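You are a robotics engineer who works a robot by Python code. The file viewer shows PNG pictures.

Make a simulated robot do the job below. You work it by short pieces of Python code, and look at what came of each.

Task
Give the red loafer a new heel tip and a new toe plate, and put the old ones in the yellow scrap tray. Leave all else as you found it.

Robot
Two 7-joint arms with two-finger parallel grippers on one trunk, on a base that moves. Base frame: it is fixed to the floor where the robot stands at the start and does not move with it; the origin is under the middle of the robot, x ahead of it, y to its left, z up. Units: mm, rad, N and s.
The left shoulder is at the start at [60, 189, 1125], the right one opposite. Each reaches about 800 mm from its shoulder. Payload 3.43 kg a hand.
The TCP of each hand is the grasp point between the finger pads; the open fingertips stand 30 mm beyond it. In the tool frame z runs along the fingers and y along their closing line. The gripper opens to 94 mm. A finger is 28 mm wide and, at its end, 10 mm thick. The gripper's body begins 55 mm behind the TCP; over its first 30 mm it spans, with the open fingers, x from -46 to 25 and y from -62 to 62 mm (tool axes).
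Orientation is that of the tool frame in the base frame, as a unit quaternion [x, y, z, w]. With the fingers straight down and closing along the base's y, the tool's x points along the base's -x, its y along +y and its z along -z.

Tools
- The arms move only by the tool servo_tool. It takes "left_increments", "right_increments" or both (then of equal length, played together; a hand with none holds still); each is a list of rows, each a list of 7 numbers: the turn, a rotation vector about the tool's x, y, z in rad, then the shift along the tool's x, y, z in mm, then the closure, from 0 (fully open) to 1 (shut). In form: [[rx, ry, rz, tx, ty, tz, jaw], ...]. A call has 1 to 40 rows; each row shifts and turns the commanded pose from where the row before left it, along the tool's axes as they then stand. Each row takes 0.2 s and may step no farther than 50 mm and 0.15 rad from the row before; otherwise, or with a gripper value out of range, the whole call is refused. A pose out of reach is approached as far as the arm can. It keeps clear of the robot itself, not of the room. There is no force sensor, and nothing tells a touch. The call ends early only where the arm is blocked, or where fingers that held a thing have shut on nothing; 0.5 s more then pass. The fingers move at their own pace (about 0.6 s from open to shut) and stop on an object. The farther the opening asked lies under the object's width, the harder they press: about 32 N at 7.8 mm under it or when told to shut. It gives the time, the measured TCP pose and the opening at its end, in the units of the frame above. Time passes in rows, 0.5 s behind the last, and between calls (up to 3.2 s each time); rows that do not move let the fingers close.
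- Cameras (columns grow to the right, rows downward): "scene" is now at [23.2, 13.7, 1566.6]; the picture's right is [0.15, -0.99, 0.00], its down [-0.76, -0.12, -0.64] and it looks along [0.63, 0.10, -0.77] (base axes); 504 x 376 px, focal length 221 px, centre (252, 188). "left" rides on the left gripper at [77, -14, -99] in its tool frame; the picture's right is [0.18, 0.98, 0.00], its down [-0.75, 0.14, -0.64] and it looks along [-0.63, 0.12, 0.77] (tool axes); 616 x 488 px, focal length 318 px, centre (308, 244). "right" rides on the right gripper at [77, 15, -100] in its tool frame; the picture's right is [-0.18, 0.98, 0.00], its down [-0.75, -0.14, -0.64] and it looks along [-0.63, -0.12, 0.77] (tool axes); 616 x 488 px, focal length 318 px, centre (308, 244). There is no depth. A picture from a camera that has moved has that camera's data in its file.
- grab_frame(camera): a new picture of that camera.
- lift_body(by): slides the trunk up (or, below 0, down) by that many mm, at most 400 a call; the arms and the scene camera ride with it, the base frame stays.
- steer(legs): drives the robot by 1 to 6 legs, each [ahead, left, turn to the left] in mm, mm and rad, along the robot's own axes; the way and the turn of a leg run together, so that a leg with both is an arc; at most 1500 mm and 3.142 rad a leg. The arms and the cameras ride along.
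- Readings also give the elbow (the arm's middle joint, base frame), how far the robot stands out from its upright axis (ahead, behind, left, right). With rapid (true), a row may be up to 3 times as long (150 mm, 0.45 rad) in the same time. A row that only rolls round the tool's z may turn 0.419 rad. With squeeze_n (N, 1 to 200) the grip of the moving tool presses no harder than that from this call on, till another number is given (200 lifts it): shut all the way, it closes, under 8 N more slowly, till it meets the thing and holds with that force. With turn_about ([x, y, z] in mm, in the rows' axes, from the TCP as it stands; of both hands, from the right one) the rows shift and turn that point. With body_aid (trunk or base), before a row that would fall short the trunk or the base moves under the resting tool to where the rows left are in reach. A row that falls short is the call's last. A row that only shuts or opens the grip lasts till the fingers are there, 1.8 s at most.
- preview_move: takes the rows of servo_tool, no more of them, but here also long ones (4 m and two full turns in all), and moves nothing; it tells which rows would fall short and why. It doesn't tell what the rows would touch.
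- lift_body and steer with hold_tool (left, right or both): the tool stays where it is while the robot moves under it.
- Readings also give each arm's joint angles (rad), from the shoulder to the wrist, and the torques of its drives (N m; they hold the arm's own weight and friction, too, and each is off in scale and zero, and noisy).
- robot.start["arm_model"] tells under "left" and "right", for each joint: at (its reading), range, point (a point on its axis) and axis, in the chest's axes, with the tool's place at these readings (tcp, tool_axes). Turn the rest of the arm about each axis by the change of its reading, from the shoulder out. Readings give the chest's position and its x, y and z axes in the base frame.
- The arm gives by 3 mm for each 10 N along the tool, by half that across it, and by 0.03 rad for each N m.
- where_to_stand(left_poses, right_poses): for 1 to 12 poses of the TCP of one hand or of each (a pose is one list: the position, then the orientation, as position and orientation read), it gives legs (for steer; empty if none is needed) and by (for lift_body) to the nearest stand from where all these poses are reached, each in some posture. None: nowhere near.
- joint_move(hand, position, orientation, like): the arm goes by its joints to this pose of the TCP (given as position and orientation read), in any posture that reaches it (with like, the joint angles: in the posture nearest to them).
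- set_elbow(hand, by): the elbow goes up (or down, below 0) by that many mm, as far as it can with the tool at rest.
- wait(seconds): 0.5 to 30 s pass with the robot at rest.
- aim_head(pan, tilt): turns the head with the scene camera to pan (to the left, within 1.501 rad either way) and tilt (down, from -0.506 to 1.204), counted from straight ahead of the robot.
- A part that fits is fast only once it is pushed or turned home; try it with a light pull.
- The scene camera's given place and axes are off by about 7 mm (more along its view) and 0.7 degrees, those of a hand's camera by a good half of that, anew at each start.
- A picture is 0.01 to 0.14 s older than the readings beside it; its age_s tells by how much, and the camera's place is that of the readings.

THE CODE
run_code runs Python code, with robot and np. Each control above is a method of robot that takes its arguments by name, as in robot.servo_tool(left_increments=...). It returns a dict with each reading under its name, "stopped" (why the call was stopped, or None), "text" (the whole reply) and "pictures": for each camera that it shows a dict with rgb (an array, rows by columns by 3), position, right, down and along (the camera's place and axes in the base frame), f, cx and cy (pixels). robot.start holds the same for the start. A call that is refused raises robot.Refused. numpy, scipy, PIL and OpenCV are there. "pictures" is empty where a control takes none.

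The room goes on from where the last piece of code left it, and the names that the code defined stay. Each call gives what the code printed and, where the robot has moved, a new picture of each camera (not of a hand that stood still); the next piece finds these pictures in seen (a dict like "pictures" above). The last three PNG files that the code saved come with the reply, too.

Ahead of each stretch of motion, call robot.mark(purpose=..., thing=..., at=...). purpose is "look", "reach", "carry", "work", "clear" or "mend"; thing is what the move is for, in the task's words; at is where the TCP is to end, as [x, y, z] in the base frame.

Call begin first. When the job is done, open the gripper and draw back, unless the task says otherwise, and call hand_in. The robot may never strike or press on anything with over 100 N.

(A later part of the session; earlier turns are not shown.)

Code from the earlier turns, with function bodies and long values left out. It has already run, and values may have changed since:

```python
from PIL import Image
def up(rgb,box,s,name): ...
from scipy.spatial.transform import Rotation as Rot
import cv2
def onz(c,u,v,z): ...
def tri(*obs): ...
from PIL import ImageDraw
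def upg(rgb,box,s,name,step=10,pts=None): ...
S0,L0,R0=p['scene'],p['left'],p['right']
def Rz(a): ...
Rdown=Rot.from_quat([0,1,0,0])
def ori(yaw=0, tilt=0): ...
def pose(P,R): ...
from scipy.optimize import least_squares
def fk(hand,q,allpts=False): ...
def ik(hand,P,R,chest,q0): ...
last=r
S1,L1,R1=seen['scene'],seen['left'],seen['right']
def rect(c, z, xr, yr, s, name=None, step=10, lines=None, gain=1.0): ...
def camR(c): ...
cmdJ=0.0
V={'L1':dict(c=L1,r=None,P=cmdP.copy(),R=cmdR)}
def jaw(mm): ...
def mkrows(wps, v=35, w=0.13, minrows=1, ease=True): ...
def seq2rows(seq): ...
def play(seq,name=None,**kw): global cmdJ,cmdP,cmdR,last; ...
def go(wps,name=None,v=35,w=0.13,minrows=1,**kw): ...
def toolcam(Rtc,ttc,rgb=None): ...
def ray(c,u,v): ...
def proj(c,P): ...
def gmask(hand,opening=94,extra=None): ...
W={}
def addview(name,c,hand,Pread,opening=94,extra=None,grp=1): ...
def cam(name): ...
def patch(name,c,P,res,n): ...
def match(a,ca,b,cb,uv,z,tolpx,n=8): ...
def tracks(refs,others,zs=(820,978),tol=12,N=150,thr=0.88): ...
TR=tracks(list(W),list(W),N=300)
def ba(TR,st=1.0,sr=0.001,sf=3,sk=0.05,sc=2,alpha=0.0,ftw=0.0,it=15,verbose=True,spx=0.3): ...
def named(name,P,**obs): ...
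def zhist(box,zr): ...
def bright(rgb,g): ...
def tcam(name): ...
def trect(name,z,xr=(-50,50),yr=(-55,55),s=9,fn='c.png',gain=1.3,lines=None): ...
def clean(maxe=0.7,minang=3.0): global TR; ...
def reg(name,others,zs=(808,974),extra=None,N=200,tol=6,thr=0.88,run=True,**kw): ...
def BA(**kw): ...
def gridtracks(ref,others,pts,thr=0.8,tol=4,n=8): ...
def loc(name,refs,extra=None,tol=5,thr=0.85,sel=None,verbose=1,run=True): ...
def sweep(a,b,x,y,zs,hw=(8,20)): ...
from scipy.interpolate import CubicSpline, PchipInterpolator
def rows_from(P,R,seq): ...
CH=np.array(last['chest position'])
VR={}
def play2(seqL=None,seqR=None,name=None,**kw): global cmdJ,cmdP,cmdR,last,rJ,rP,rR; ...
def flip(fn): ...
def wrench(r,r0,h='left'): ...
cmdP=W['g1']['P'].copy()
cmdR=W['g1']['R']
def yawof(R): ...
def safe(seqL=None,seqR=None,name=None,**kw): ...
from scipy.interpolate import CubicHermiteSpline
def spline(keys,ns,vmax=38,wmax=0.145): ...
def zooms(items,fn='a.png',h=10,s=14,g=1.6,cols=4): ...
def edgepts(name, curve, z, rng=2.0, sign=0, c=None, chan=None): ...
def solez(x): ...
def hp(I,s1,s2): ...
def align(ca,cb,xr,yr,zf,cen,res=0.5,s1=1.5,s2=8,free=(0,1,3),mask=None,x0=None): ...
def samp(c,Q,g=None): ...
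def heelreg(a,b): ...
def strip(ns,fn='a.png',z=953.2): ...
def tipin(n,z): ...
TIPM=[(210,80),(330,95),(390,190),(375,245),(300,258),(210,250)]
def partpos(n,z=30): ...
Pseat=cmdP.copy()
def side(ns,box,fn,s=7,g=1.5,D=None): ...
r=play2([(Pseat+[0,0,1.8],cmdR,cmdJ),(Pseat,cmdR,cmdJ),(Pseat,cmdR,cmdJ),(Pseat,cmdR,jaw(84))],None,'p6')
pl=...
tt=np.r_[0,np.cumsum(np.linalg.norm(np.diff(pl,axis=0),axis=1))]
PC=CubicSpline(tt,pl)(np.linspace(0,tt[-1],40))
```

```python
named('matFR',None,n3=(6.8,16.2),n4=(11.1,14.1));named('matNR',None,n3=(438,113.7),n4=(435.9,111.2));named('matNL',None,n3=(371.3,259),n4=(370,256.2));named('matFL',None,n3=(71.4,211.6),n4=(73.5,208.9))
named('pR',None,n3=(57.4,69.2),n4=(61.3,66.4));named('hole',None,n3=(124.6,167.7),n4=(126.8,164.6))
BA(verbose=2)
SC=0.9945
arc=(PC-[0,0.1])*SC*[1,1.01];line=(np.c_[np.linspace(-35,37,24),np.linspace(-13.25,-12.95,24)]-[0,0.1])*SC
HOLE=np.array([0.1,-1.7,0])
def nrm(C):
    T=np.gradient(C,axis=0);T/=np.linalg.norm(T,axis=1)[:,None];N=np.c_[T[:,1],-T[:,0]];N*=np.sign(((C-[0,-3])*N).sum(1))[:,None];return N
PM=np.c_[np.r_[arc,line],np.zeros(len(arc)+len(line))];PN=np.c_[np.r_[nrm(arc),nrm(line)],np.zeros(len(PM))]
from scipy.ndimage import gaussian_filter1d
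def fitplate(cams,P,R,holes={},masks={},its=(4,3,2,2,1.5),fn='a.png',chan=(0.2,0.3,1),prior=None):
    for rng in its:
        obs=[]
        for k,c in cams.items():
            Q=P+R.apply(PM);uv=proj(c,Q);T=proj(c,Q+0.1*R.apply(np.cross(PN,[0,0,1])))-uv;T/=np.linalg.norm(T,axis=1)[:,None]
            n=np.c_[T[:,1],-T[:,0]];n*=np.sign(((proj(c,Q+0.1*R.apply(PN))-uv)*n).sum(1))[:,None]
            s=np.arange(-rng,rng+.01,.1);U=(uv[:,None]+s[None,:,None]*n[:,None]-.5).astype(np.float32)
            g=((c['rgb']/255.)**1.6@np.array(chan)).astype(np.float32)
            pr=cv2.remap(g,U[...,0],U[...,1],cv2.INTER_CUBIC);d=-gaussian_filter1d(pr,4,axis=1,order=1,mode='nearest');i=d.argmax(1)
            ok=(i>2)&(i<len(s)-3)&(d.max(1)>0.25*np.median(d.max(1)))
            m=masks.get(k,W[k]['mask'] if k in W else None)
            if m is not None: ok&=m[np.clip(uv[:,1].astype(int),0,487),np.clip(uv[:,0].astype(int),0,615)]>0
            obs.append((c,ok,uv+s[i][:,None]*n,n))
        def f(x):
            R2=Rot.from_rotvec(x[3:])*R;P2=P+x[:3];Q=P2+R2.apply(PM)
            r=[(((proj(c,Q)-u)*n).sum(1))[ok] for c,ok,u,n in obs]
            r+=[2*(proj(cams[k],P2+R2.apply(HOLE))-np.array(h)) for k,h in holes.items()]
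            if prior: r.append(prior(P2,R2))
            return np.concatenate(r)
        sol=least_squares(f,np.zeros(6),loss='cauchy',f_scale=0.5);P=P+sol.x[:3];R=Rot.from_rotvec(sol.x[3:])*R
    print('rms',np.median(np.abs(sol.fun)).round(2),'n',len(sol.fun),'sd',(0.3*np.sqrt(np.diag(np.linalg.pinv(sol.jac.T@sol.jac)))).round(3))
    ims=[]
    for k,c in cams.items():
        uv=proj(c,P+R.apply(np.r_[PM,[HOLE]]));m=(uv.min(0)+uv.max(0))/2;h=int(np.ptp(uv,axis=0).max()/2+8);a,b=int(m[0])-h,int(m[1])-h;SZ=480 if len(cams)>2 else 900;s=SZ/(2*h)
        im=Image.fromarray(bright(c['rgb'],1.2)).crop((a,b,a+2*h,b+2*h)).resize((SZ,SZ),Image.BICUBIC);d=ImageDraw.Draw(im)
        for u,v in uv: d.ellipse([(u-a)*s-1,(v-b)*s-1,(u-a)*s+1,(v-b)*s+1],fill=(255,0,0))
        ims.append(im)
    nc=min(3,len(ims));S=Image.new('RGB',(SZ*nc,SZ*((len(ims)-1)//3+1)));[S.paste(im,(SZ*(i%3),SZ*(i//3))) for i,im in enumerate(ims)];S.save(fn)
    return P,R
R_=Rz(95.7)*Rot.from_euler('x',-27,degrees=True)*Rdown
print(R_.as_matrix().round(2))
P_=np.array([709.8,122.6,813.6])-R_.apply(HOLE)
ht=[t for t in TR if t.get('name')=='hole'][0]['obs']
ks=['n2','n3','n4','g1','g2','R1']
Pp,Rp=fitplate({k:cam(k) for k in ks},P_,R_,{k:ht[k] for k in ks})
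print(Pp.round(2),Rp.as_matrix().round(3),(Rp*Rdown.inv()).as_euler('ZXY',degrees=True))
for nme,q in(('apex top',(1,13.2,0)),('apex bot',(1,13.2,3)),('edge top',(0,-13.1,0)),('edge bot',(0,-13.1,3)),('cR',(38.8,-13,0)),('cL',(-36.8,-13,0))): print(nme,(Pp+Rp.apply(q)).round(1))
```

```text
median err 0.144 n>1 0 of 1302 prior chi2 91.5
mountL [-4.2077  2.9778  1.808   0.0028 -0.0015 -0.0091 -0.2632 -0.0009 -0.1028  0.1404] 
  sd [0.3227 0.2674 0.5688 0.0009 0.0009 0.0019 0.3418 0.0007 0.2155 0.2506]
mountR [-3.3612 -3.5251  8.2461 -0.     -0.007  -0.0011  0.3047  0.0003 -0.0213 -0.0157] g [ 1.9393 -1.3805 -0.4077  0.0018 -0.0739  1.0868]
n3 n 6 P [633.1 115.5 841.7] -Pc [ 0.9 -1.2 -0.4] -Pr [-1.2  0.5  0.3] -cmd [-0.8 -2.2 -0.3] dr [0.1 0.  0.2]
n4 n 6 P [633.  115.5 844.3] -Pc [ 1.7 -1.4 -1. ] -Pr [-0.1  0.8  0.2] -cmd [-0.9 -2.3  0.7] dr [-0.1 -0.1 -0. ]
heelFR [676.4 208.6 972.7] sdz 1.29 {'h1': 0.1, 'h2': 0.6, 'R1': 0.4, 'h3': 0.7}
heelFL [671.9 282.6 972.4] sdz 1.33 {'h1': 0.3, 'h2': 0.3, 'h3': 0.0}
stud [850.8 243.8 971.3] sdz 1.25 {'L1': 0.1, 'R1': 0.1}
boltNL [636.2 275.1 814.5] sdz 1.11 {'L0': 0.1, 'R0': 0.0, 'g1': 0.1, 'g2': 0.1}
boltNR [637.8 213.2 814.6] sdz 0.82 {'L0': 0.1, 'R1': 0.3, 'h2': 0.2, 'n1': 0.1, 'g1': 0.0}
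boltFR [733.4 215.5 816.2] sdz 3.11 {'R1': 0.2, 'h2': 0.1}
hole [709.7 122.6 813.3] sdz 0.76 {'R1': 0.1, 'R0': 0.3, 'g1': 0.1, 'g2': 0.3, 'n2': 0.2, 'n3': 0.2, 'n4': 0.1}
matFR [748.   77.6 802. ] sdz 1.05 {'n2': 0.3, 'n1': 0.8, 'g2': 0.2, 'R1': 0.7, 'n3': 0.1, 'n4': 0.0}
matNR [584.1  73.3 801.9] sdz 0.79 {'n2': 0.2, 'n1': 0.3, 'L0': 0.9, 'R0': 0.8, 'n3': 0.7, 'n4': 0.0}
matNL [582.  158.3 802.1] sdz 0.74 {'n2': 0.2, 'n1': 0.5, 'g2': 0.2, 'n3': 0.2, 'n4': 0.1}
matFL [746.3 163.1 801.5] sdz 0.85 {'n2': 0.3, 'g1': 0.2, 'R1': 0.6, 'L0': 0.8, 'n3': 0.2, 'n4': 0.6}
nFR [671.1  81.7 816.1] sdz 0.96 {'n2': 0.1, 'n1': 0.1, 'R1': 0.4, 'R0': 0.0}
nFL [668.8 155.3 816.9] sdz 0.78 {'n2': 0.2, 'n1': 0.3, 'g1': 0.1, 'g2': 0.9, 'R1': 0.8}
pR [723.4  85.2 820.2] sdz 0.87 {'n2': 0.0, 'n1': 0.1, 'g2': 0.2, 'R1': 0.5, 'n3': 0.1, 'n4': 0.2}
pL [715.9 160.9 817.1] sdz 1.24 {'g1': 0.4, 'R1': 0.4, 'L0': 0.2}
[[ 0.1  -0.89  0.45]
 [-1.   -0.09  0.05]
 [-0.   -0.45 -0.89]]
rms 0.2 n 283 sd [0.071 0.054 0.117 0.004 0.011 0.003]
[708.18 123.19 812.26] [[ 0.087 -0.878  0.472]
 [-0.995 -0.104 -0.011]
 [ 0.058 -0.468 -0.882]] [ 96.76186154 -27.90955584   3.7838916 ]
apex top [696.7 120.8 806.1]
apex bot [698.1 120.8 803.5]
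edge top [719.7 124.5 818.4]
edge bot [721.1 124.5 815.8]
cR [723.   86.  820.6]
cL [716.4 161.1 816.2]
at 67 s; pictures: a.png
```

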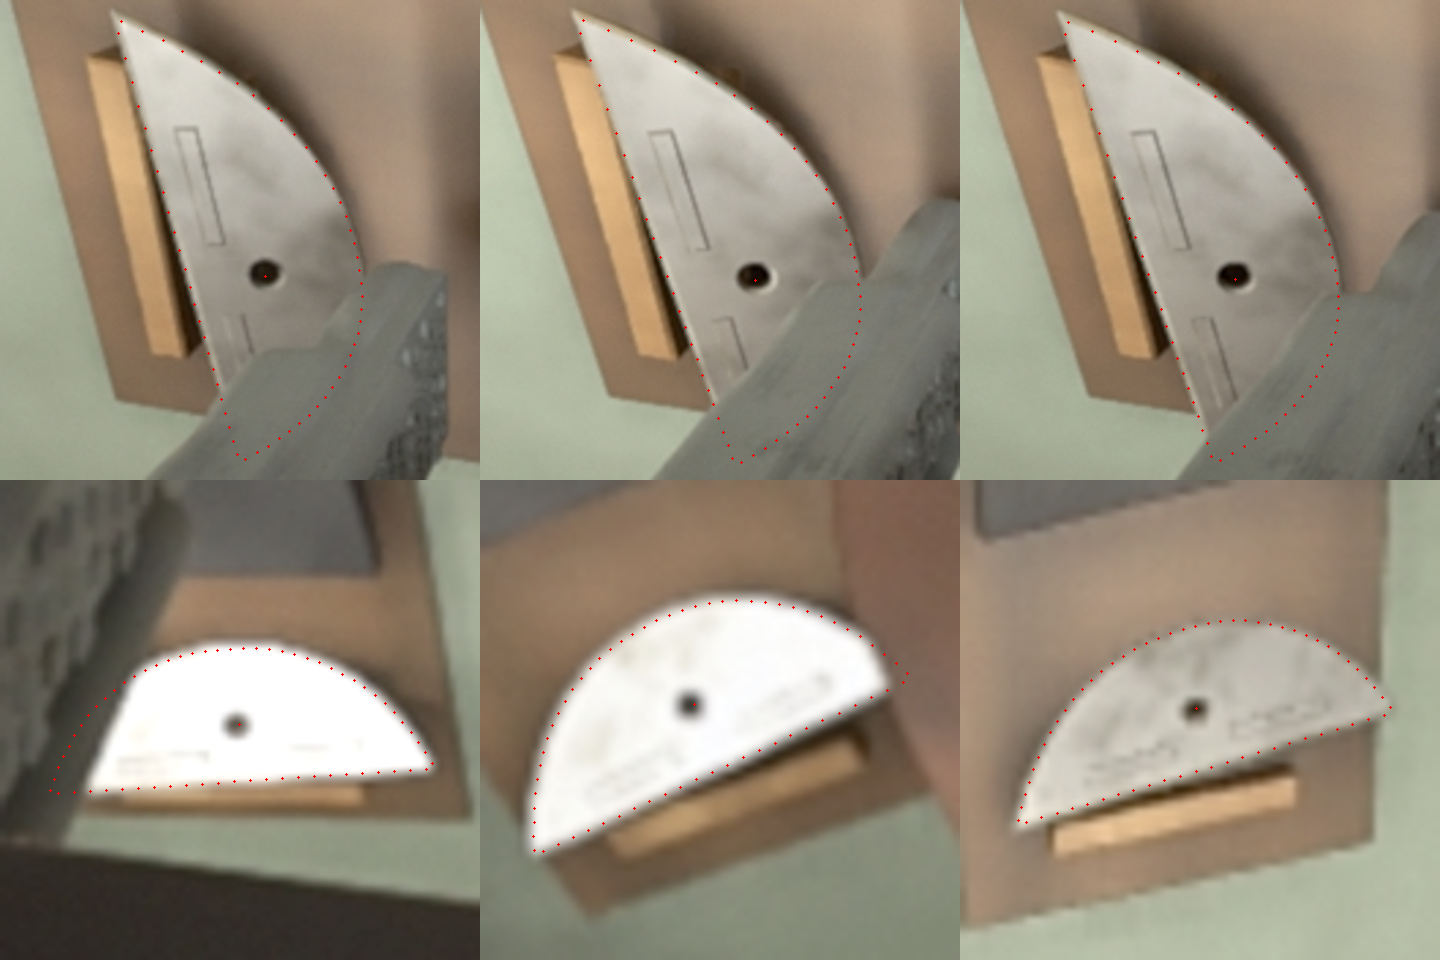

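```python
edge=Rz(1.6).apply([0,1,0])
def onrail(P,R): return np.array([R.apply([0,0,1])@edge*400,((P+R.apply([1,13.2,2.9]))[2]-801.9)*1.0])
def fitplate2(cams,P,R,**kw):
    return fitplate(cams,P,R,prior=lambda P,R:np.tile(onrail(P,R)*0.2,25),**kw)
Pp,Rp=fitplate2({k:cam(k) for k in ks},Pp,Rot.from_rotvec([0.024,0,0])*Rp,holes={k:ht[k] for k in ks})
def showp():
    print(Pp.round(2),Rp.as_matrix().round(3))
    for nme,q in(('apex top',(1,13.2,0)),('edge top',(0,-13.1,0)),('cR',(38.8,-13,0)),('cL',(-36.8,-13.25,0))): print(nme,(Pp+Rp.apply(q)).round(1))
showp()
def grasp_pose(depth=27.6):
    Rg=Rp*Rz(-90); return Pp+Rp.apply([1.0,-13.1,0])-Rg.apply([0,0,depth]),Rg
Pg,Rg=grasp_pose();print(Pg,(Rg*Rdown.inv()).as_euler('ZYX',degrees=True))
def ori(yaw=0,tilt=0,roll=0): return Rz(yaw)*Rot.from_euler('y',-tilt,degrees=True)*Rot.from_euler('x',roll,degrees=True)*Rdown
def spline(keys,ns,vmax=38,wmax=0.145):
    K=np.array([list(k)+[0]*(7-len(k)) for k in keys],float);t=np.r_[0,np.cumsum(ns)].astype(float);f=PchipInterpolator(t,K);d=f.derivative()(t)
    d[0]=0.5*(K[1]-K[0])/ns[0];d[-1]=0.3*(K[-1]-K[-2])/ns[-1];f=CubicHermiteSpline(t,K,d)
    n=int(t[-1])
    while True:
        S=[(k[:3],ori(k[3],k[4],k[6]),float(np.clip(k[5],0,1))) for k in f(np.linspace(0,t[-1],n+1))]
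        if all(np.linalg.norm(a[0]-b[0])<=vmax and (a[1].inv()*b[1]).magnitude()<=wmax for a,b in zip(S,S[1:])): return S[1:]
        n+=1
y_,p_,r_=(Rg*Rdown.inv()).as_euler('ZYX',degrees=True)
Ph=Pg-Rg.apply([0,0,28]);j=cmdJ
seqL=spline([(*cmdP,93.3,0,j),(638.3,243,1022,90,0,j),(650,190,1050,10,0,j),(665,130,1020,-90,0,j),(672,122,930,-166,-14,j,r_/2),(*Ph,y_,-p_,jaw(85),r_)],[2,10,12.5,10,4],wmax=0.149)
q=np.array(last['left_joint angles'])
for P,R,J in seqL[::2]+[(Pg,Rg,0)]:
    q,e=ik('left',P,R,CH,q);print(P.round(0),q,e,'cam',(P+R.apply([77,-14,-100])).round(0))
print(len(seqL),robot.preview_move(left_increments=rows_from(cmdP,cmdR,(seqL+[(Pg,Rg,j)])[-40:]))['text'])
```

```text
rms 0.21 n 333 sd [0.072 0.051 0.116 0.001 0.012 0.001]
[708.21 123.35 812.15] [[ 0.098 -0.862  0.497]
 [-0.994 -0.105  0.013]
 [ 0.041 -0.496 -0.867]]
apex top [696.9 121.  805.6]
edge top [719.5 124.7 818.6]
cR [723.2  86.1 820.2]
cL [716.  161.3 817.2]
[705.86646621 123.36009451 842.6300494 ] [-173.06124238   29.73526309    2.68215734]
[ 638.  244. 1008.] [0.09 0.39 0.93 1.71 0.   0.12 1.52] 0.0 cam [ 655.  167. 1108.]
[ 638.  242. 1025.] [0.08 0.34 0.91 1.74 0.   0.15 1.45] 0.0 cam [ 650.  165. 1125.]
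[ 639.  237. 1033.] [0.07 0.32 0.9  1.76 0.   0.17 1.32] 0.0 cam [ 639.  159. 1133.]
[ 641.  228. 1039.] [0.04 0.3  0.89 1.77 0.   0.19 1.12] 0.0 cam [ 623.  152. 1139.]
[ 644.  217. 1044.] [-0.    0.29  0.88  1.77  0.    0.2   0.88] 0.0 cam [ 605.  149. 1144.]
[ 646.  206. 1048.] [-0.04  0.29  0.87  1.77  0.    0.22  0.62] 0.0 cam [ 590.  152. 1148.]
[ 649.  195. 1050.] [-0.08  0.29  0.86  1.76  0.    0.23  0.38] 0.0 cam [ 580.  158. 1150.]
[ 651.  186. 1050.] [-0.11  0.3   0.86  1.75  0.    0.24  0.16] 0.0 cam [ 575.  167. 1150.]
[ 653.  176. 1048.] [-0.14  0.31  0.86  1.74  0.    0.24 -0.05] 0.0 cam [ 575.  176. 1148.]
[ 655.  166. 1046.] [-0.17  0.32  0.85  1.72  0.    0.25 -0.26] 0.0 cam [ 579.  185. 1146.]
[ 658.  156. 1042.] [-0.2   0.34  0.85  1.7   0.    0.25 -0.47] 0.0 cam [ 588.  192. 1142.]
[ 660.  147. 1037.] [-0.23  0.37  0.85  1.68  0.    0.25 -0.68] 0.0 cam [ 601.  198. 1137.]
[ 662.  139. 1031.] [-0.25  0.39  0.85  1.66  0.    0.25 -0.9 ] 0.0 cam [ 617.  203. 1131.]
[ 664.  133. 1025.] [-0.27  0.42  0.85  1.63  0.    0.24 -1.12] 0.0 cam [ 635.  206. 1125.]
[ 665.  130. 1019.] [-0.27  0.44  0.85  1.61  0.    0.24 -1.34] 0.0 cam [ 655.  207. 1119.]
[ 666.  127. 1009.] [-0.29  0.48  0.85  1.59 -0.06  0.22 -1.53] 0.0 cam [ 675.  204. 1110.]
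[667. 126. 996.] [-0.31  0.51  0.87  1.56 -0.21  0.19 -1.63] 0.0 cam [ 695.  194. 1100.]
[668. 124. 981.] [-0.33  0.48  1.01  1.46 -0.45  0.16 -1.64] 0.0 cam [ 709.  180. 1087.]
[669. 123. 963.] [-0.35  0.41  1.25  1.27 -0.69  0.15 -1.62] 0.0 cam [ 717.  166. 1072.]
[671. 122. 943.] [-0.36  0.34  1.51  1.03 -0.88  0.14 -1.6 ] 0.0 cam [ 718.  155. 1056.]
[674. 122. 922.] [-0.37  0.37  1.66  0.86 -1.47  0.13 -1.1 ] 0.0 cam [ 716.  148. 1038.]
[684. 123. 889.] [-0.38  0.55  1.66  0.76 -2.44  0.27 -0.19] 0.0 cam [ 711.  145. 1011.]
[692. 123. 867.] [-0.39  0.71  1.66  0.65 -2.61  0.4  -0.05] 0.0 cam [707. 144. 991.]
[706. 123. 843.] [-0.37  0.88  1.56  0.56 -2.62  0.39 -0.06] 0.0 cam [721. 144. 967.]
rows 40 max step 44.7 0.473
45 every row is in reach
at 67 s; pictures: scene, a.png
```

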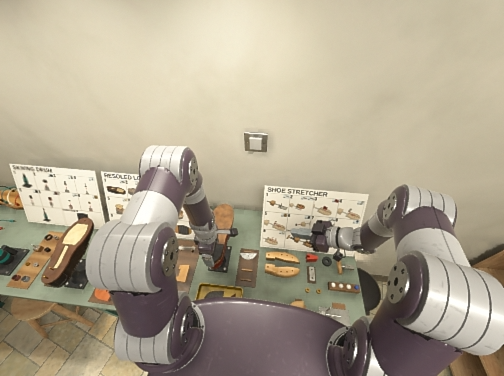

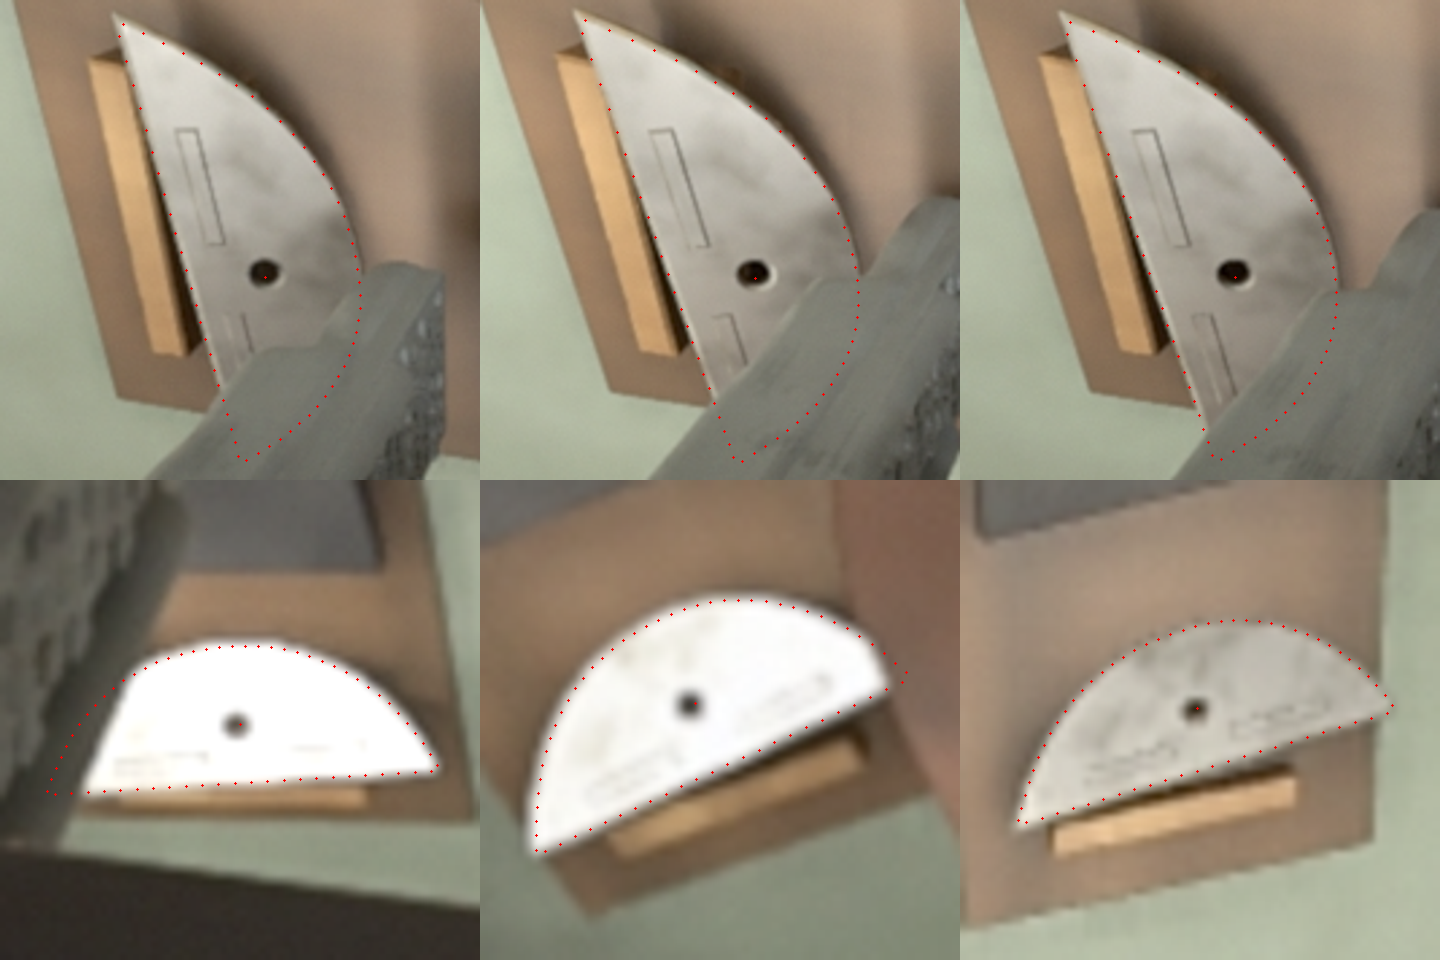

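```python
print('switch',tri((S0,259,55),(S1,256,142)))
print('bench back edge',[onz(cam('L1'),*q,800).round(0) for q in((200,155.2),(290,169))], [onz(cam('g3'),*q,800).round(0) for q in((457,10),(400,160))])
def grasp_pose(depth=27.6):
    Rg=Rp*Rz(90); return Pp+Rp.apply([1.0,-13.1,0])-Rg.apply([0,0,depth]),Rg
Pg,Rg=grasp_pose();y_,p_,r_=(Rg*Rdown.inv()).as_euler('ZYX',degrees=True);print(Pg,y_,p_,r_)
Ph=Pg-Rg.apply([0,0,22]);j=cmdJ
seqL=spline([(*cmdP,93.3,0,j),(638.3,243,1022,92,0,j),(645,175,1040,65,0,j),(655,128,1000,38,4,j,-5),(672,123,920,14,20,j,-9),(*Ph,y_,-p_,jaw(85),r_)],[2,4,4,4,3],wmax=0.149)
q=np.array(last['left_joint angles'])
for P,R,J in seqL+[(Pg,Rg,0)]:
    q,e=ik('left',P,R,CH,q);print(P.round(0),q,e,'cam',(P+R.apply([77,-14,-100])).round(0),'wrist',(P+R.apply([0,0,-205])).round(0),'box',(P+R.apply([0,62,-70])).round(0))
print(len(seqL),robot.preview_move(left_increments=rows_from(cmdP,cmdR,(seqL+[(Pg,Rg,j)])))['text'])
print(ik('left',np.array([840,244,999]),ori(-178),CH+[0,125,0],np.array([-.2,1,.4,1,0,.7,-2.9])),ik('left',np.array([840,244,1040]),ori(-178),CH+[0,125,0],np.array([-.2,1,.4,1,0,.7,-2.9])))
```

```text
switch (array([ 981.4,  133.6, 1230.3]), [1.9, 1.9])
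bench back edge [array([964., 159., 800.]), array([959., 325., 800.])] [array([961., 324., 800.]), array([967., 193., 800.])]
[705.86646621 123.36009451 842.6300494 ] 6.93875762053283 -29.735263091926406 -2.6821573356570703
[ 638.  244. 1010.] [0.09 0.39 0.92 1.71 0.   0.12 1.53] 0.0 cam [ 656.  167. 1110.] wrist [ 638.  244. 1215.] box [ 576.  240. 1080.]
[ 638.  243. 1022.] [0.09 0.35 0.91 1.74 0.   0.14 1.52] 0.0 cam [ 655.  167. 1122.] wrist [ 638.  243. 1227.] box [ 576.  241. 1092.]
[ 639.  235. 1029.] [0.06 0.33 0.9  1.75 0.   0.16 1.48] 0.0 cam [ 651.  157. 1129.] wrist [ 639.  235. 1234.] box [ 577.  236. 1099.]
[ 641.  216. 1034.] [-0.01  0.31  0.89  1.76  0.    0.17  1.42] 0.0 cam [ 643.  137. 1134.] wrist [ 641.  216. 1239.] box [ 579.  225. 1104.]
[ 643.  193. 1038.] [-0.08  0.31  0.88  1.76  0.    0.19  1.35] 0.0 cam [ 633.  116. 1138.] wrist [ 643.  193. 1243.] box [ 584.  212. 1108.]
[ 645.  175. 1040.] [-0.15  0.32  0.87  1.75  0.    0.2   1.28] 0.0 cam [ 625.   99. 1140.] wrist [ 645.  175. 1245.] box [ 589.  201. 1110.]
[ 647.  160. 1036.] [-0.19  0.33  0.87  1.74 -0.    0.19  1.21] 0.0 cam [ 617.   88. 1136.] wrist [ 645.  160. 1241.] box [ 594.  193. 1106.]
[ 649.  146. 1027.] [-0.24  0.36  0.89  1.72 -0.03  0.14  1.16] 0.0 cam [ 608.   77. 1125.] wrist [ 641.  147. 1232.] box [ 598.  185. 1095.]
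[ 652.  134. 1014.] [-0.28  0.39  0.91  1.69 -0.07  0.07  1.12] 0.0 cam [ 600.   72. 1111.] wrist [ 637.  137. 1218.] box [ 604.  179. 1080.]
[ 655.  128. 1000.] [-0.29  0.38  1.01  1.61 -0.16  0.03  1.11] 0.0 cam [ 592.   72. 1095.] wrist [ 633.  133. 1204.] box [ 610.  179. 1064.]
[658. 126. 984.] [-0.3   0.51  0.9   1.68  0.13 -0.11  0.71] 0.0 cam [ 585.   77. 1075.] wrist [ 626.  133. 1186.] box [ 616.  181. 1046.]
[662. 124. 963.] [-0.31  0.57  0.94  1.64  0.12 -0.24  0.6 ] 0.0 cam [ 576.   84. 1048.] wrist [ 616.  133. 1163.] box [ 622.  184. 1023.]
[667. 123. 941.] [-0.32  0.64  0.98  1.58  0.11 -0.38  0.51] 0.0 cam [ 570.   92. 1017.] wrist [ 605.  135. 1136.] box [629. 186. 999.]
[672. 123. 920.] [-0.32  0.73  1.02  1.52  0.1  -0.49  0.44] 0.0 cam [568.  99. 989.] wrist [ 597.  137. 1110.] box [635. 188. 976.]
[680. 123. 897.] [-0.33  0.83  1.02  1.43  0.16 -0.57  0.34] 0.0 cam [571. 101. 959.] wrist [ 594.  134. 1083.] box [642. 188. 953.]
[689. 123. 875.] [-0.36  0.94  1.    1.35  0.27 -0.62  0.23] 0.0 cam [576. 100. 929.] wrist [ 593.  126. 1056.] box [650. 185. 932.]
[695. 123. 862.] [-0.38  1.01  0.98  1.29  0.33 -0.65  0.18] 0.0 cam [580. 100. 911.] wrist [ 593.  120. 1040.] box [654. 184. 920.]
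[706. 123. 843.] [-0.37  1.1   0.94  1.21  0.33 -0.62  0.16] 0.0 cam [591. 100. 892.] wrist [ 604.  121. 1020.] box [665. 184. 901.]
rows 18 max step 24.2 0.149
17 left hand would fall short: row 13, 14, 15 (row 13: joint 3 at its end (1 is at the shoulder); short by 19.0 mm and 0.122 rad; another posture of the arm reaches the last pose; with body_aid the robot looks for a place from which the rows are in reach)
(array([-0.2 ,  1.05,  0.41,  0.99,  0.  ,  0.7 , -2.91]), 0.0) (array([-0.2 ,  0.94,  0.41,  1.05,  0.  ,  0.75, -2.91]), 0.0)
at 67 s; pictures: scene
```

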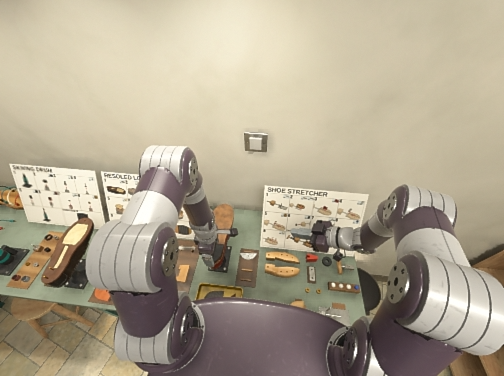

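```python
def key(P,yaw,tilt,az,J):
    R=Rot.from_rotvec(np.radians(tilt)*Rz(az).apply([0,-1,0]))*Rz(yaw);a,b,c=R.as_euler('ZYX',degrees=True);a+=360*round((yaw-a)/360);return (*P,a,-b,J,c)
kH=(*Ph,y_,-p_,jaw(85),r_)
cands={
'A':([key(cmdP,93.3,0,0,j),key((638.3,243.5,1020),93,0,0,j),key((660,235,1040),80,17,3,j),key((680,150,1025),50,26,-8,j),key((680,124,935),18,29,-3,j),kH],[2,4,5,5,3]),
'B':([key(cmdP,93.3,0,0,j),key((638.3,243,1020),92,0,0,j),key((655,185,1035),70,12,-7,j),key((670,130,1000),42,23,-14,j),key((680,123,925),16,29,-5,j),kH],[2,4,4,4,3]),
'C':([key(cmdP,93.3,0,0,j),key((638.3,243,1020),92,0,0,j),key((645,175,1035),65,0,0,j),key((655,126,985),35,0,0,j),key((668,123,915),12,12,-17,j),kH],[2,4,4,4,4]),
}
SQ={}
for k,(K,ns) in cands.items():
    SQ[k]=spline(K,ns,wmax=0.149);print(k,robot.preview_move(left_increments=rows_from(cmdP,cmdR,SQ[k]+[(Pg,Rg,j)]))['text'])
```

```text
rows 20 max step 29.8 0.124
A left hand would fall short: row 8, 9, 10, 11, 12, 13, 14, 15, 16 (row 8: joint 2, 3 at its end (1 is at the shoulder); short by 8.0 mm and 0.052 rad; another posture of the arm reaches the last pose; with body_aid the robot looks for a place from which the rows are in reach)
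rows 18 max step 25.4 0.138
B every row is in reach
rows 19 max step 22.6 0.148
C every row is in reach
at 67 s; pictures: scene
```

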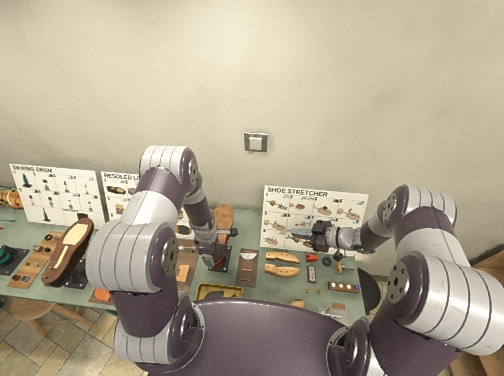

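```python
kG=(*Pg,y_,-p_,j,r_)
back=spline([kG,key(Pg-Rg.apply([0,0,20]),7,29.5,1,j),key((700,123,930),-15,18,-15,j),key((740,125,1010),-70,3,-15,j),key((800,122,1040),-178,0,0,j)],[2,4,7,13],wmax=0.149)
for k in 'BC':
    S=SQ[k]+[(Pg,Rg,j)]+back[1::2]+[back[-1],(np.array((840,119,1000)),ori(-178),j)]
    print(k,robot.preview_move(left_increments=rows_from(cmdP,cmdR,S))['text'])
    # probe wrist branch at the grasp: how far it can roll
    for a in(150,-150):
        print('   roll',a,robot.preview_move(left_increments=rows_from(cmdP,cmdR,SQ[k])+[[0,0,np.radians(a)/10,0,0,0,j]]*14)['text'][:170])
```

```text
rows 36 max step 56.6 0.29
B every row is in reach
rows 17 max step 25.4 0.138
   roll 150 left hand would fall short: row 30, 31 (row 30: joint 7 at its end (1 is at the shoulder); short by 0.0 mm and 0.14 rad; another posture of the arm reaches the last pose;
rows 17 max step 25.4 0.138
   roll -150 left hand would fall short: row 30, 31 (row 30: joint 3, 7 at its end (1 is at the shoulder); short by 2.0 mm and 0.297 rad; another posture of the arm reaches the last p
rows 37 max step 56.6 0.29
C left hand would fall short: row 26, 27, 28, 29, 30, 31, 32, 33, 34, 35, 36, 37 (row 26: the arm can't take that pose from this posture; short by 15.0 mm and 0.175 rad; another posture of the arm reaches the last pose; with body_aid the robot looks for a place from which the rows are in reach)
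rows 18 max step 22.6 0.148
   roll 150 left hand would fall short: row 31, 32 (row 31: joint 7 at its end (1 is at the shoulder); short by 0.0 mm and 0.14 rad; another posture of the arm reaches the last pose;
rows 18 max step 22.6 0.148
   roll -150 left hand would fall short: row 31, 32 (row 31: joint 3, 7 at its end (1 is at the shoulder); short by 2.0 mm and 0.297 rad; another posture of the arm reaches the last p
at 67 s; pictures: scene
```

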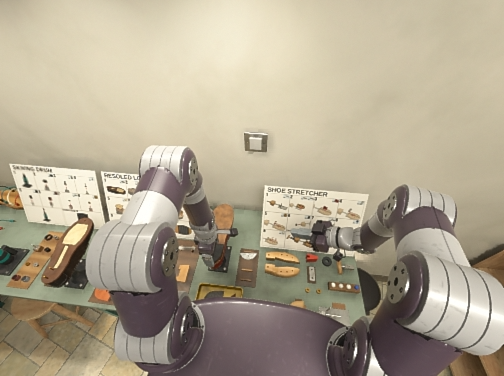

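```python
robot.mark(purpose="reach",thing="new toe plate",at=[round(float(v),1) for v in Pg])
r=safe(SQ['B']+SQ['B'][-1:],None,'k1')
loc('k1',None,run=False)
c=cam('k1');print({t['name']:proj(c,t['P']).round(1) for t in TR if 'name' in t})
Pk,Rk=fitplate({'k1':c},Pp,Rp,its=(7,5,3,2,2))
def intool(n,P,R):
    w=W[n];Pt=w['R'].inv().apply(P-w['P']);Rt=w['R'].inv()*R
    print('in tool: cR',(Pt+Rt.apply((38.8,-13,0))).round(2),'cL',(Pt+Rt.apply((-36.8,-13.25,0))).round(2),'apex',(Pt+Rt.apply((1,13.2,0))).round(2),'hole',(Pt+Rt.apply(HOLE)).round(2),'rot',np.degrees((Rt*Rz(90)).as_rotvec()).round(2));return Pt,Rt
intool('k1',Pp,Rp);intool('k1',Pk,Rk)
Image.fromarray(V['k1']['c']['rgb']).resize((1232,976),Image.BICUBIC).save('b.png')
```

```text
rows 18 max step 25.4 0.138
rows 18 max step 25.4 0.138
k1 t 70.9 stop None
   left cmd [694.9 123.1 861.7] meas [689.3, 121.3, 862.7] rot err [ 0.0008  0.0009 -0.0028] open 83.8 
      q [-0.393, 0.873, 1.23, 1.108, 0.374, -0.586, 0.133] tq [-0.71, -12.92, -7.68, -0.49, -0.03, -0.86, 0.04]
   right cmd [ 705.  -65. 1075.] meas [704.0, -67.3, 1071.8] rot err [ 0.0051 -0.0037  0.001 ] open 0.0 
      q [0.25, 0.405, 1.161, 1.384, -1.614, -1.052, 0.215] tq [0.32, -10.73, -7.71, -2.23, 0.12, -1.07, 0.04]
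matched 0
{'heelFR': array([565.4, 657.9]), 'heelFL': array([778. , 660.8]), 'stud': array([380.8, 460.8]), 'boltNL': array([753.6, 151.5]), 'boltNR': array([620.3, 103.9]), 'boltFR': array([442.6, 219.5]), 'hole': array([307.2, 151.2]), 'matFR': array([219.2, 152.3]), 'matNR': array([ 182.5, -726. ]), 'matNL': array([ 747.7, -323.8]), 'matFL': array([356.5, 187.1]), 'nFR': array([221.9,  61.4]), 'nFL': array([414. , 120.5]), 'pR': array([226.2, 157.9]), 'pL': array([373.1, 184. ])}
rms 0.2 n 64 sd [0.419 0.121 0.356 0.008 0.014 0.013]
in tool: cR [ -2.33 -36.87  50.66] cL [-2.3  38.73 50.43] apex [24.01  0.83 50.53] hole [ 9.11  1.79 50.53] rot [-0.18  0.04 -0.22]
in tool: cR [ -1.75 -36.62  49.17] cL [-3.76 38.86 52.9 ] apex [23.54  1.68 52.11] hole [ 8.63  2.26 51.55] rot [ 2.86 -2.3   1.28]
at 71 s; pictures: scene, left, a.png, b.png
```

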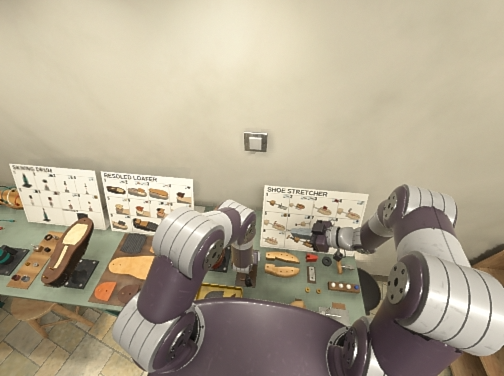

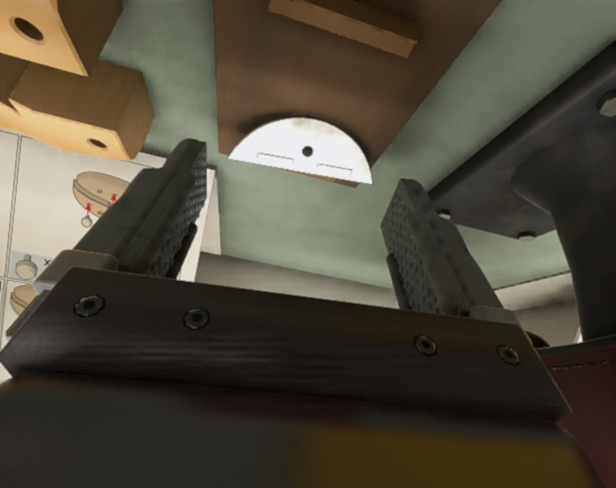

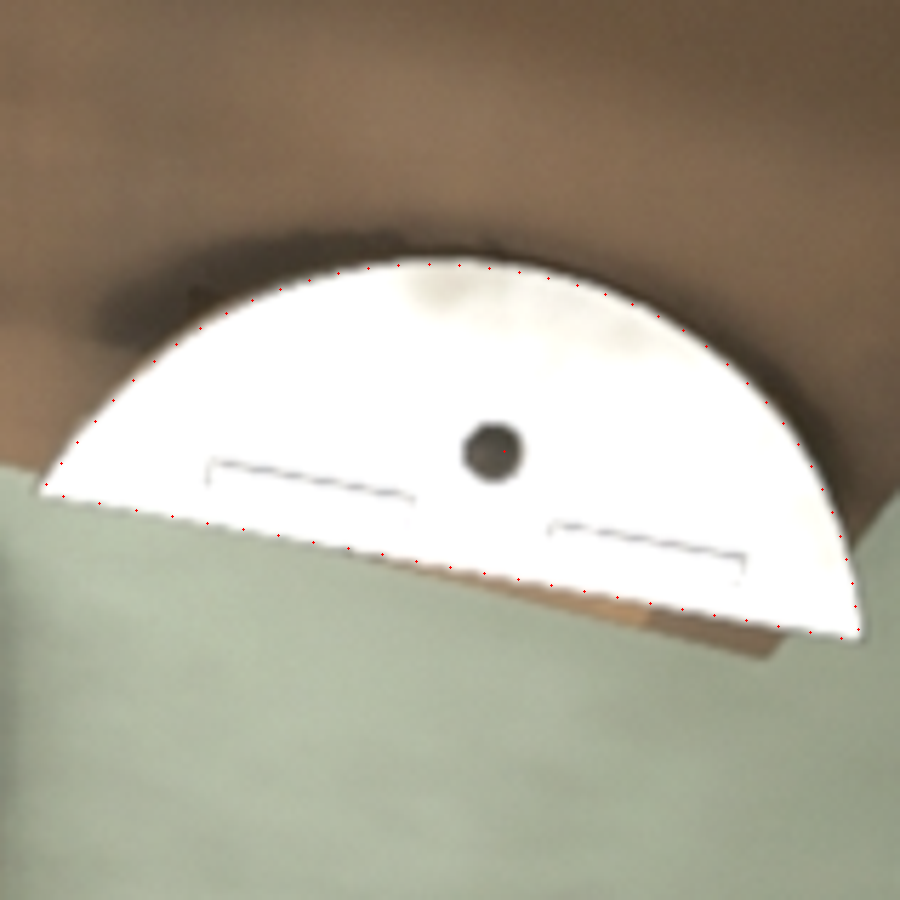

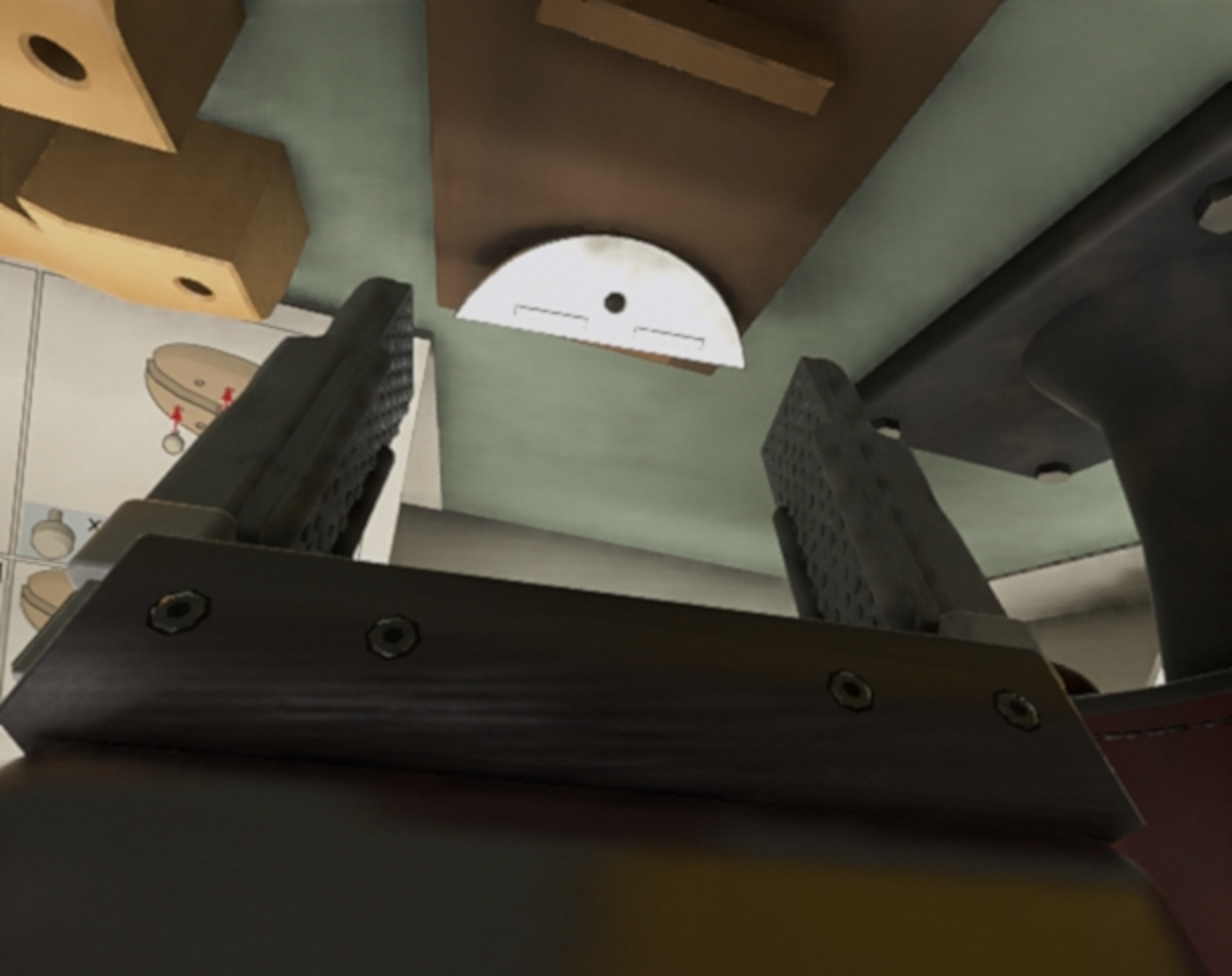

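```python
zooms([('k1',227.7,158),('k1',372.7,184.2),('k1',307.4,151.3),('k1',219,152.5),('k1',356.3,187.7),('k1',443,218),('g4',286,93),('g4',263,246),
       ('g1',237,267),('R1',438.5,81.3),('L0',182,253),('g2',217.8,212.3),('g3',293.5,81),('g3',273,224.5),('g6',286,94),('g6',296.5,188)],g=1.0)
```

```text
at 71 s; pictures: a.png
```

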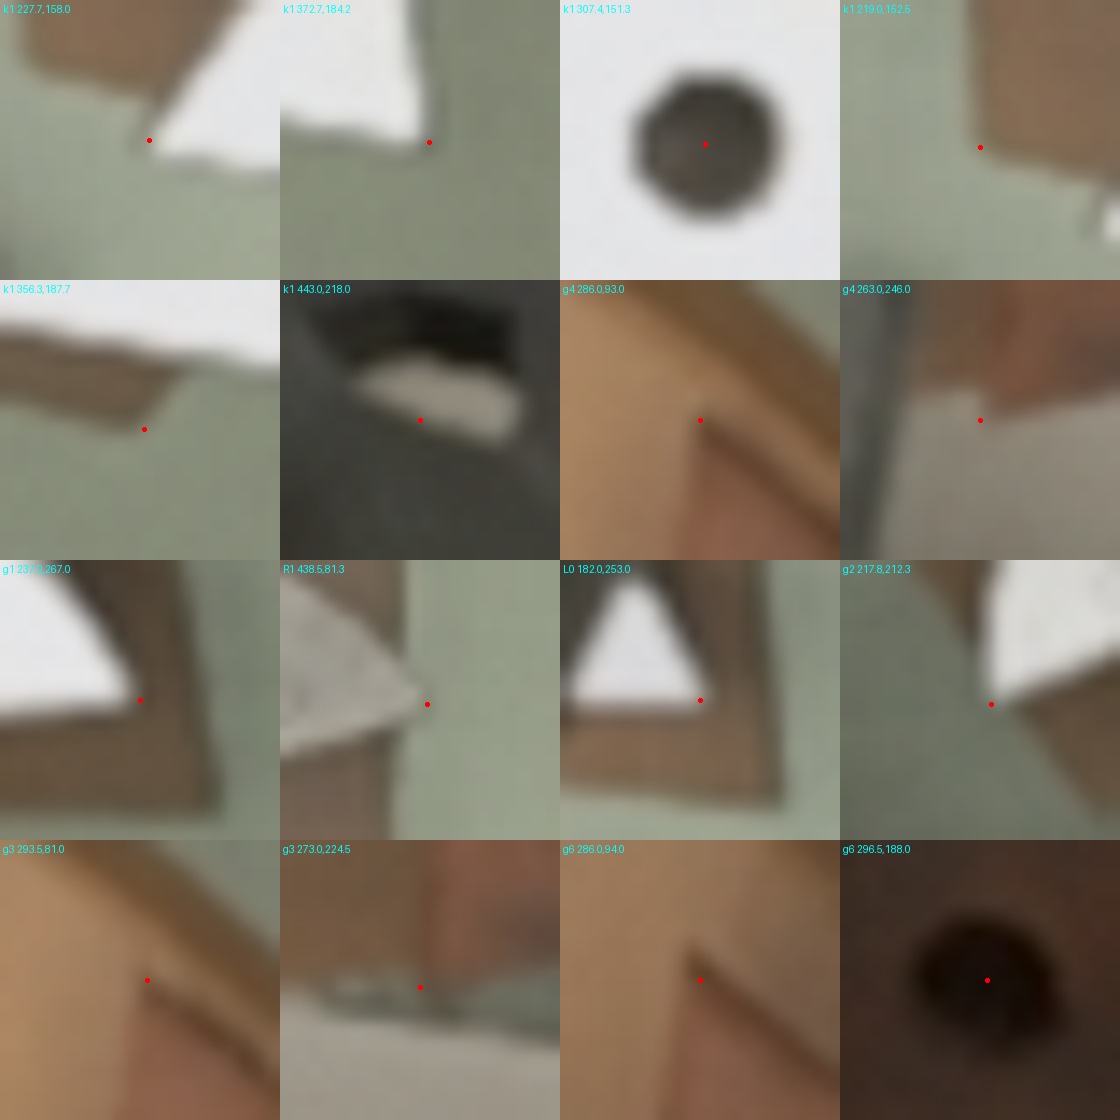

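```python
named('pR',None,k1=(227.4,159.1));named('pL',None,k1=(372.6,184.6),L0=(182.8,253.8),R1=(438.9,80.9));named('hole',None,k1=(307.5,151.3))
named('matFR',None,k1=(218.6,152.9));named('matFL',None,k1=(355.8,188.3),L0=(188,260.7));named('boltFR',None,k1=(444.4,216.4))
BA(verbose=1)
NP={t['name']:t['P'] for t in TR if 'name' in t}
for k in('pR','pL','hole'): print(k,W['k1']['R'].inv().apply(NP[k]-W['k1']['P']).round(2))
print('width',np.linalg.norm(NP['pR']-NP['pL']))
for z in(49,50,51,52):
    a,b=onz(tcam('k1'),227.4,159.1,z),onz(tcam('k1'),372.6,184.6,z);print(z,a.round(1),b.round(1),np.linalg.norm(a-b).round(2))
for z in(27.5,28,28.5):
    a,b=onz(tcam('g4'),285.8,94,z),onz(tcam('g4'),262.8,246.3,z);print('old',z,np.linalg.norm(a-b).round(2))
ks2=ks+['k1'];ht=[t for t in TR if t.get('name')=='hole'][0]['obs']
Pq,Rq=fitplate({k:cam(k) for k in ks2},Pp,Rp,holes={k:ht[k] for k in ks2});intool('k1',Pq,Rq)
Pp,Rp=fitplate2({k:cam(k) for k in ks2},Pp,Rp,holes={k:ht[k] for k in ks2});intool('k1',Pp,Rp);showp()
```

```text
median err 0.146 n>1 2 of 1308 prior chi2 93.1
mountL [-4.0314  3.0675  1.5621  0.0031 -0.0018 -0.0085 -0.2915 -0.001  -0.1197  0.1361] 
  sd [0.2887 0.254  0.5074 0.0009 0.0009 0.0018 0.3411 0.0007 0.2154 0.2503]
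mountR [-3.2151 -3.7393  7.9148 -0.0001 -0.0071 -0.001   0.2582  0.0004 -0.0272 -0.0167] g [ 2.007  -1.3293 -0.3504  0.0017 -0.0458  1.2508]
k1 n 6 P [692.4 121.6 861.7] -Pc [-0.1 -0.5  0.3] -Pr [-0.1  1.  -1.1] -cmd [-2.5 -1.5  0. ] dr [0.1 0.1 0. ]
heelFR [676.4 208.5 972.9] sdz 1.27 {'h1': 0.1, 'h2': 0.6, 'R1': 0.4, 'h3': 0.7}
heelFL [671.9 282.4 972.6] sdz 1.31 {'h1': 0.3, 'h2': 0.3, 'h3': 0.0}
stud [850.8 243.6 971.6] sdz 1.23 {'L1': 0.1, 'R1': 0.1}
boltNL [636.2 274.9 814.9] sdz 1.07 {'L0': 0.2, 'R0': 0.1, 'g1': 0.2, 'g2': 0.1}
boltNR [637.8 213.1 815.1] sdz 0.77 {'L0': 0.1, 'R1': 0.3, 'h2': 0.2, 'n1': 0.1, 'g1': 0.0}
boltFR [733.7 216.5 814. ] sdz 0.92 {'R1': 0.2, 'h2': 1.4, 'k1': 0.4}
hole [709.7 122.4 813.6] sdz 0.61 {'R1': 0.2, 'R0': 0.3, 'g1': 0.0, 'g2': 0.3, 'n2': 0.2, 'n3': 0.2, 'n4': 0.1, 'k1': 0.2}
matFR [747.5  77.2 803. ] sdz 0.81 {'n2': 0.3, 'n1': 0.8, 'g2': 0.5, 'R1': 0.7, 'n3': 0.1, 'n4': 0.0, 'k1': 0.6}
matNR [584.1  73.2 802.1] sdz 0.73 {'n2': 0.2, 'n1': 0.3, 'L0': 0.7, 'R0': 0.8, 'n3': 0.7, 'n4': 0.0}
matNL [582.  158.2 802.4] sdz 0.68 {'n2': 0.2, 'n1': 0.4, 'g2': 0.2, 'n3': 0.2, 'n4': 0.1}
matFL [746.2 162.7 802.2] sdz 0.71 {'n2': 0.3, 'g1': 0.3, 'R1': 0.6, 'L0': 0.4, 'n3': 0.3, 'n4': 0.5, 'k1': 1.0}
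nFR [671.1  81.5 816.5] sdz 0.91 {'n2': 0.1, 'n1': 0.1, 'R1': 0.3, 'R0': 0.0}
nFL [668.8 155.1 817.3] sdz 0.72 {'n2': 0.2, 'n1': 0.2, 'g1': 0.1, 'g2': 0.9, 'R1': 0.8}
pR [723.4  85.  820.6] sdz 0.71 {'n2': 0.1, 'n1': 0.1, 'g2': 0.2, 'R1': 0.4, 'n3': 0.1, 'n4': 0.3, 'k1': 1.0}
pL [716.9 160.9 817. ] sdz 0.84 {'g1': 0.2, 'R1': 1.4, 'L0': 0.6, 'k1': 0.1}
pR [ -2.56 -37.53  50.74]
pL [-2.94 38.67 51.41]
hole [ 8.89  1.21 50.33]
width 76.2038655885732
49 [ -2.  -36.9  49. ] [-1.7 37.8 49. ] 74.71
50 [ -2.5 -37.1  50. ] [-2.3 38.1 50. ] 75.22
51 [ -3.  -37.3  51. ] [-2.8 38.5 51. ] 75.73
52 [ -3.5 -37.4  52. ] [-3.3 38.8 52. ] 76.24
old 27.5 75.3
old 28 75.6
old 28.5 75.9
rms 0.21 n 349 sd [0.054 0.043 0.076 0.003 0.007 0.002]
in tool: cR [ -2.43 -36.79  50.15] cL [-2.56 38.81 50.91] apex [23.83  0.97 50.55] hole [ 8.94  1.89 50.55] rot [ 0.57 -0.04 -0.09]
rms 0.2 n 398 sd [0.052 0.042 0.072 0.001 0.007 0.001]
in tool: cR [ -2.48 -36.69  50.57] cL [-2.49 38.91 50.44] apex [23.83  1.03 50.87] hole [ 8.94  1.97 50.66] rot [-0.1  -0.79 -0.18]
[708.27 123.1  812.42] [[ 0.096 -0.855  0.51 ]
 [-0.994 -0.104  0.014]
 [ 0.041 -0.509 -0.86 ]]
apex top [697.1 120.7 805.8]
edge top [719.5 124.5 819.1]
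cR [723.1  85.9 820.6]
cL [716.  161.1 817.6]
at 71 s; pictures: a.png
```

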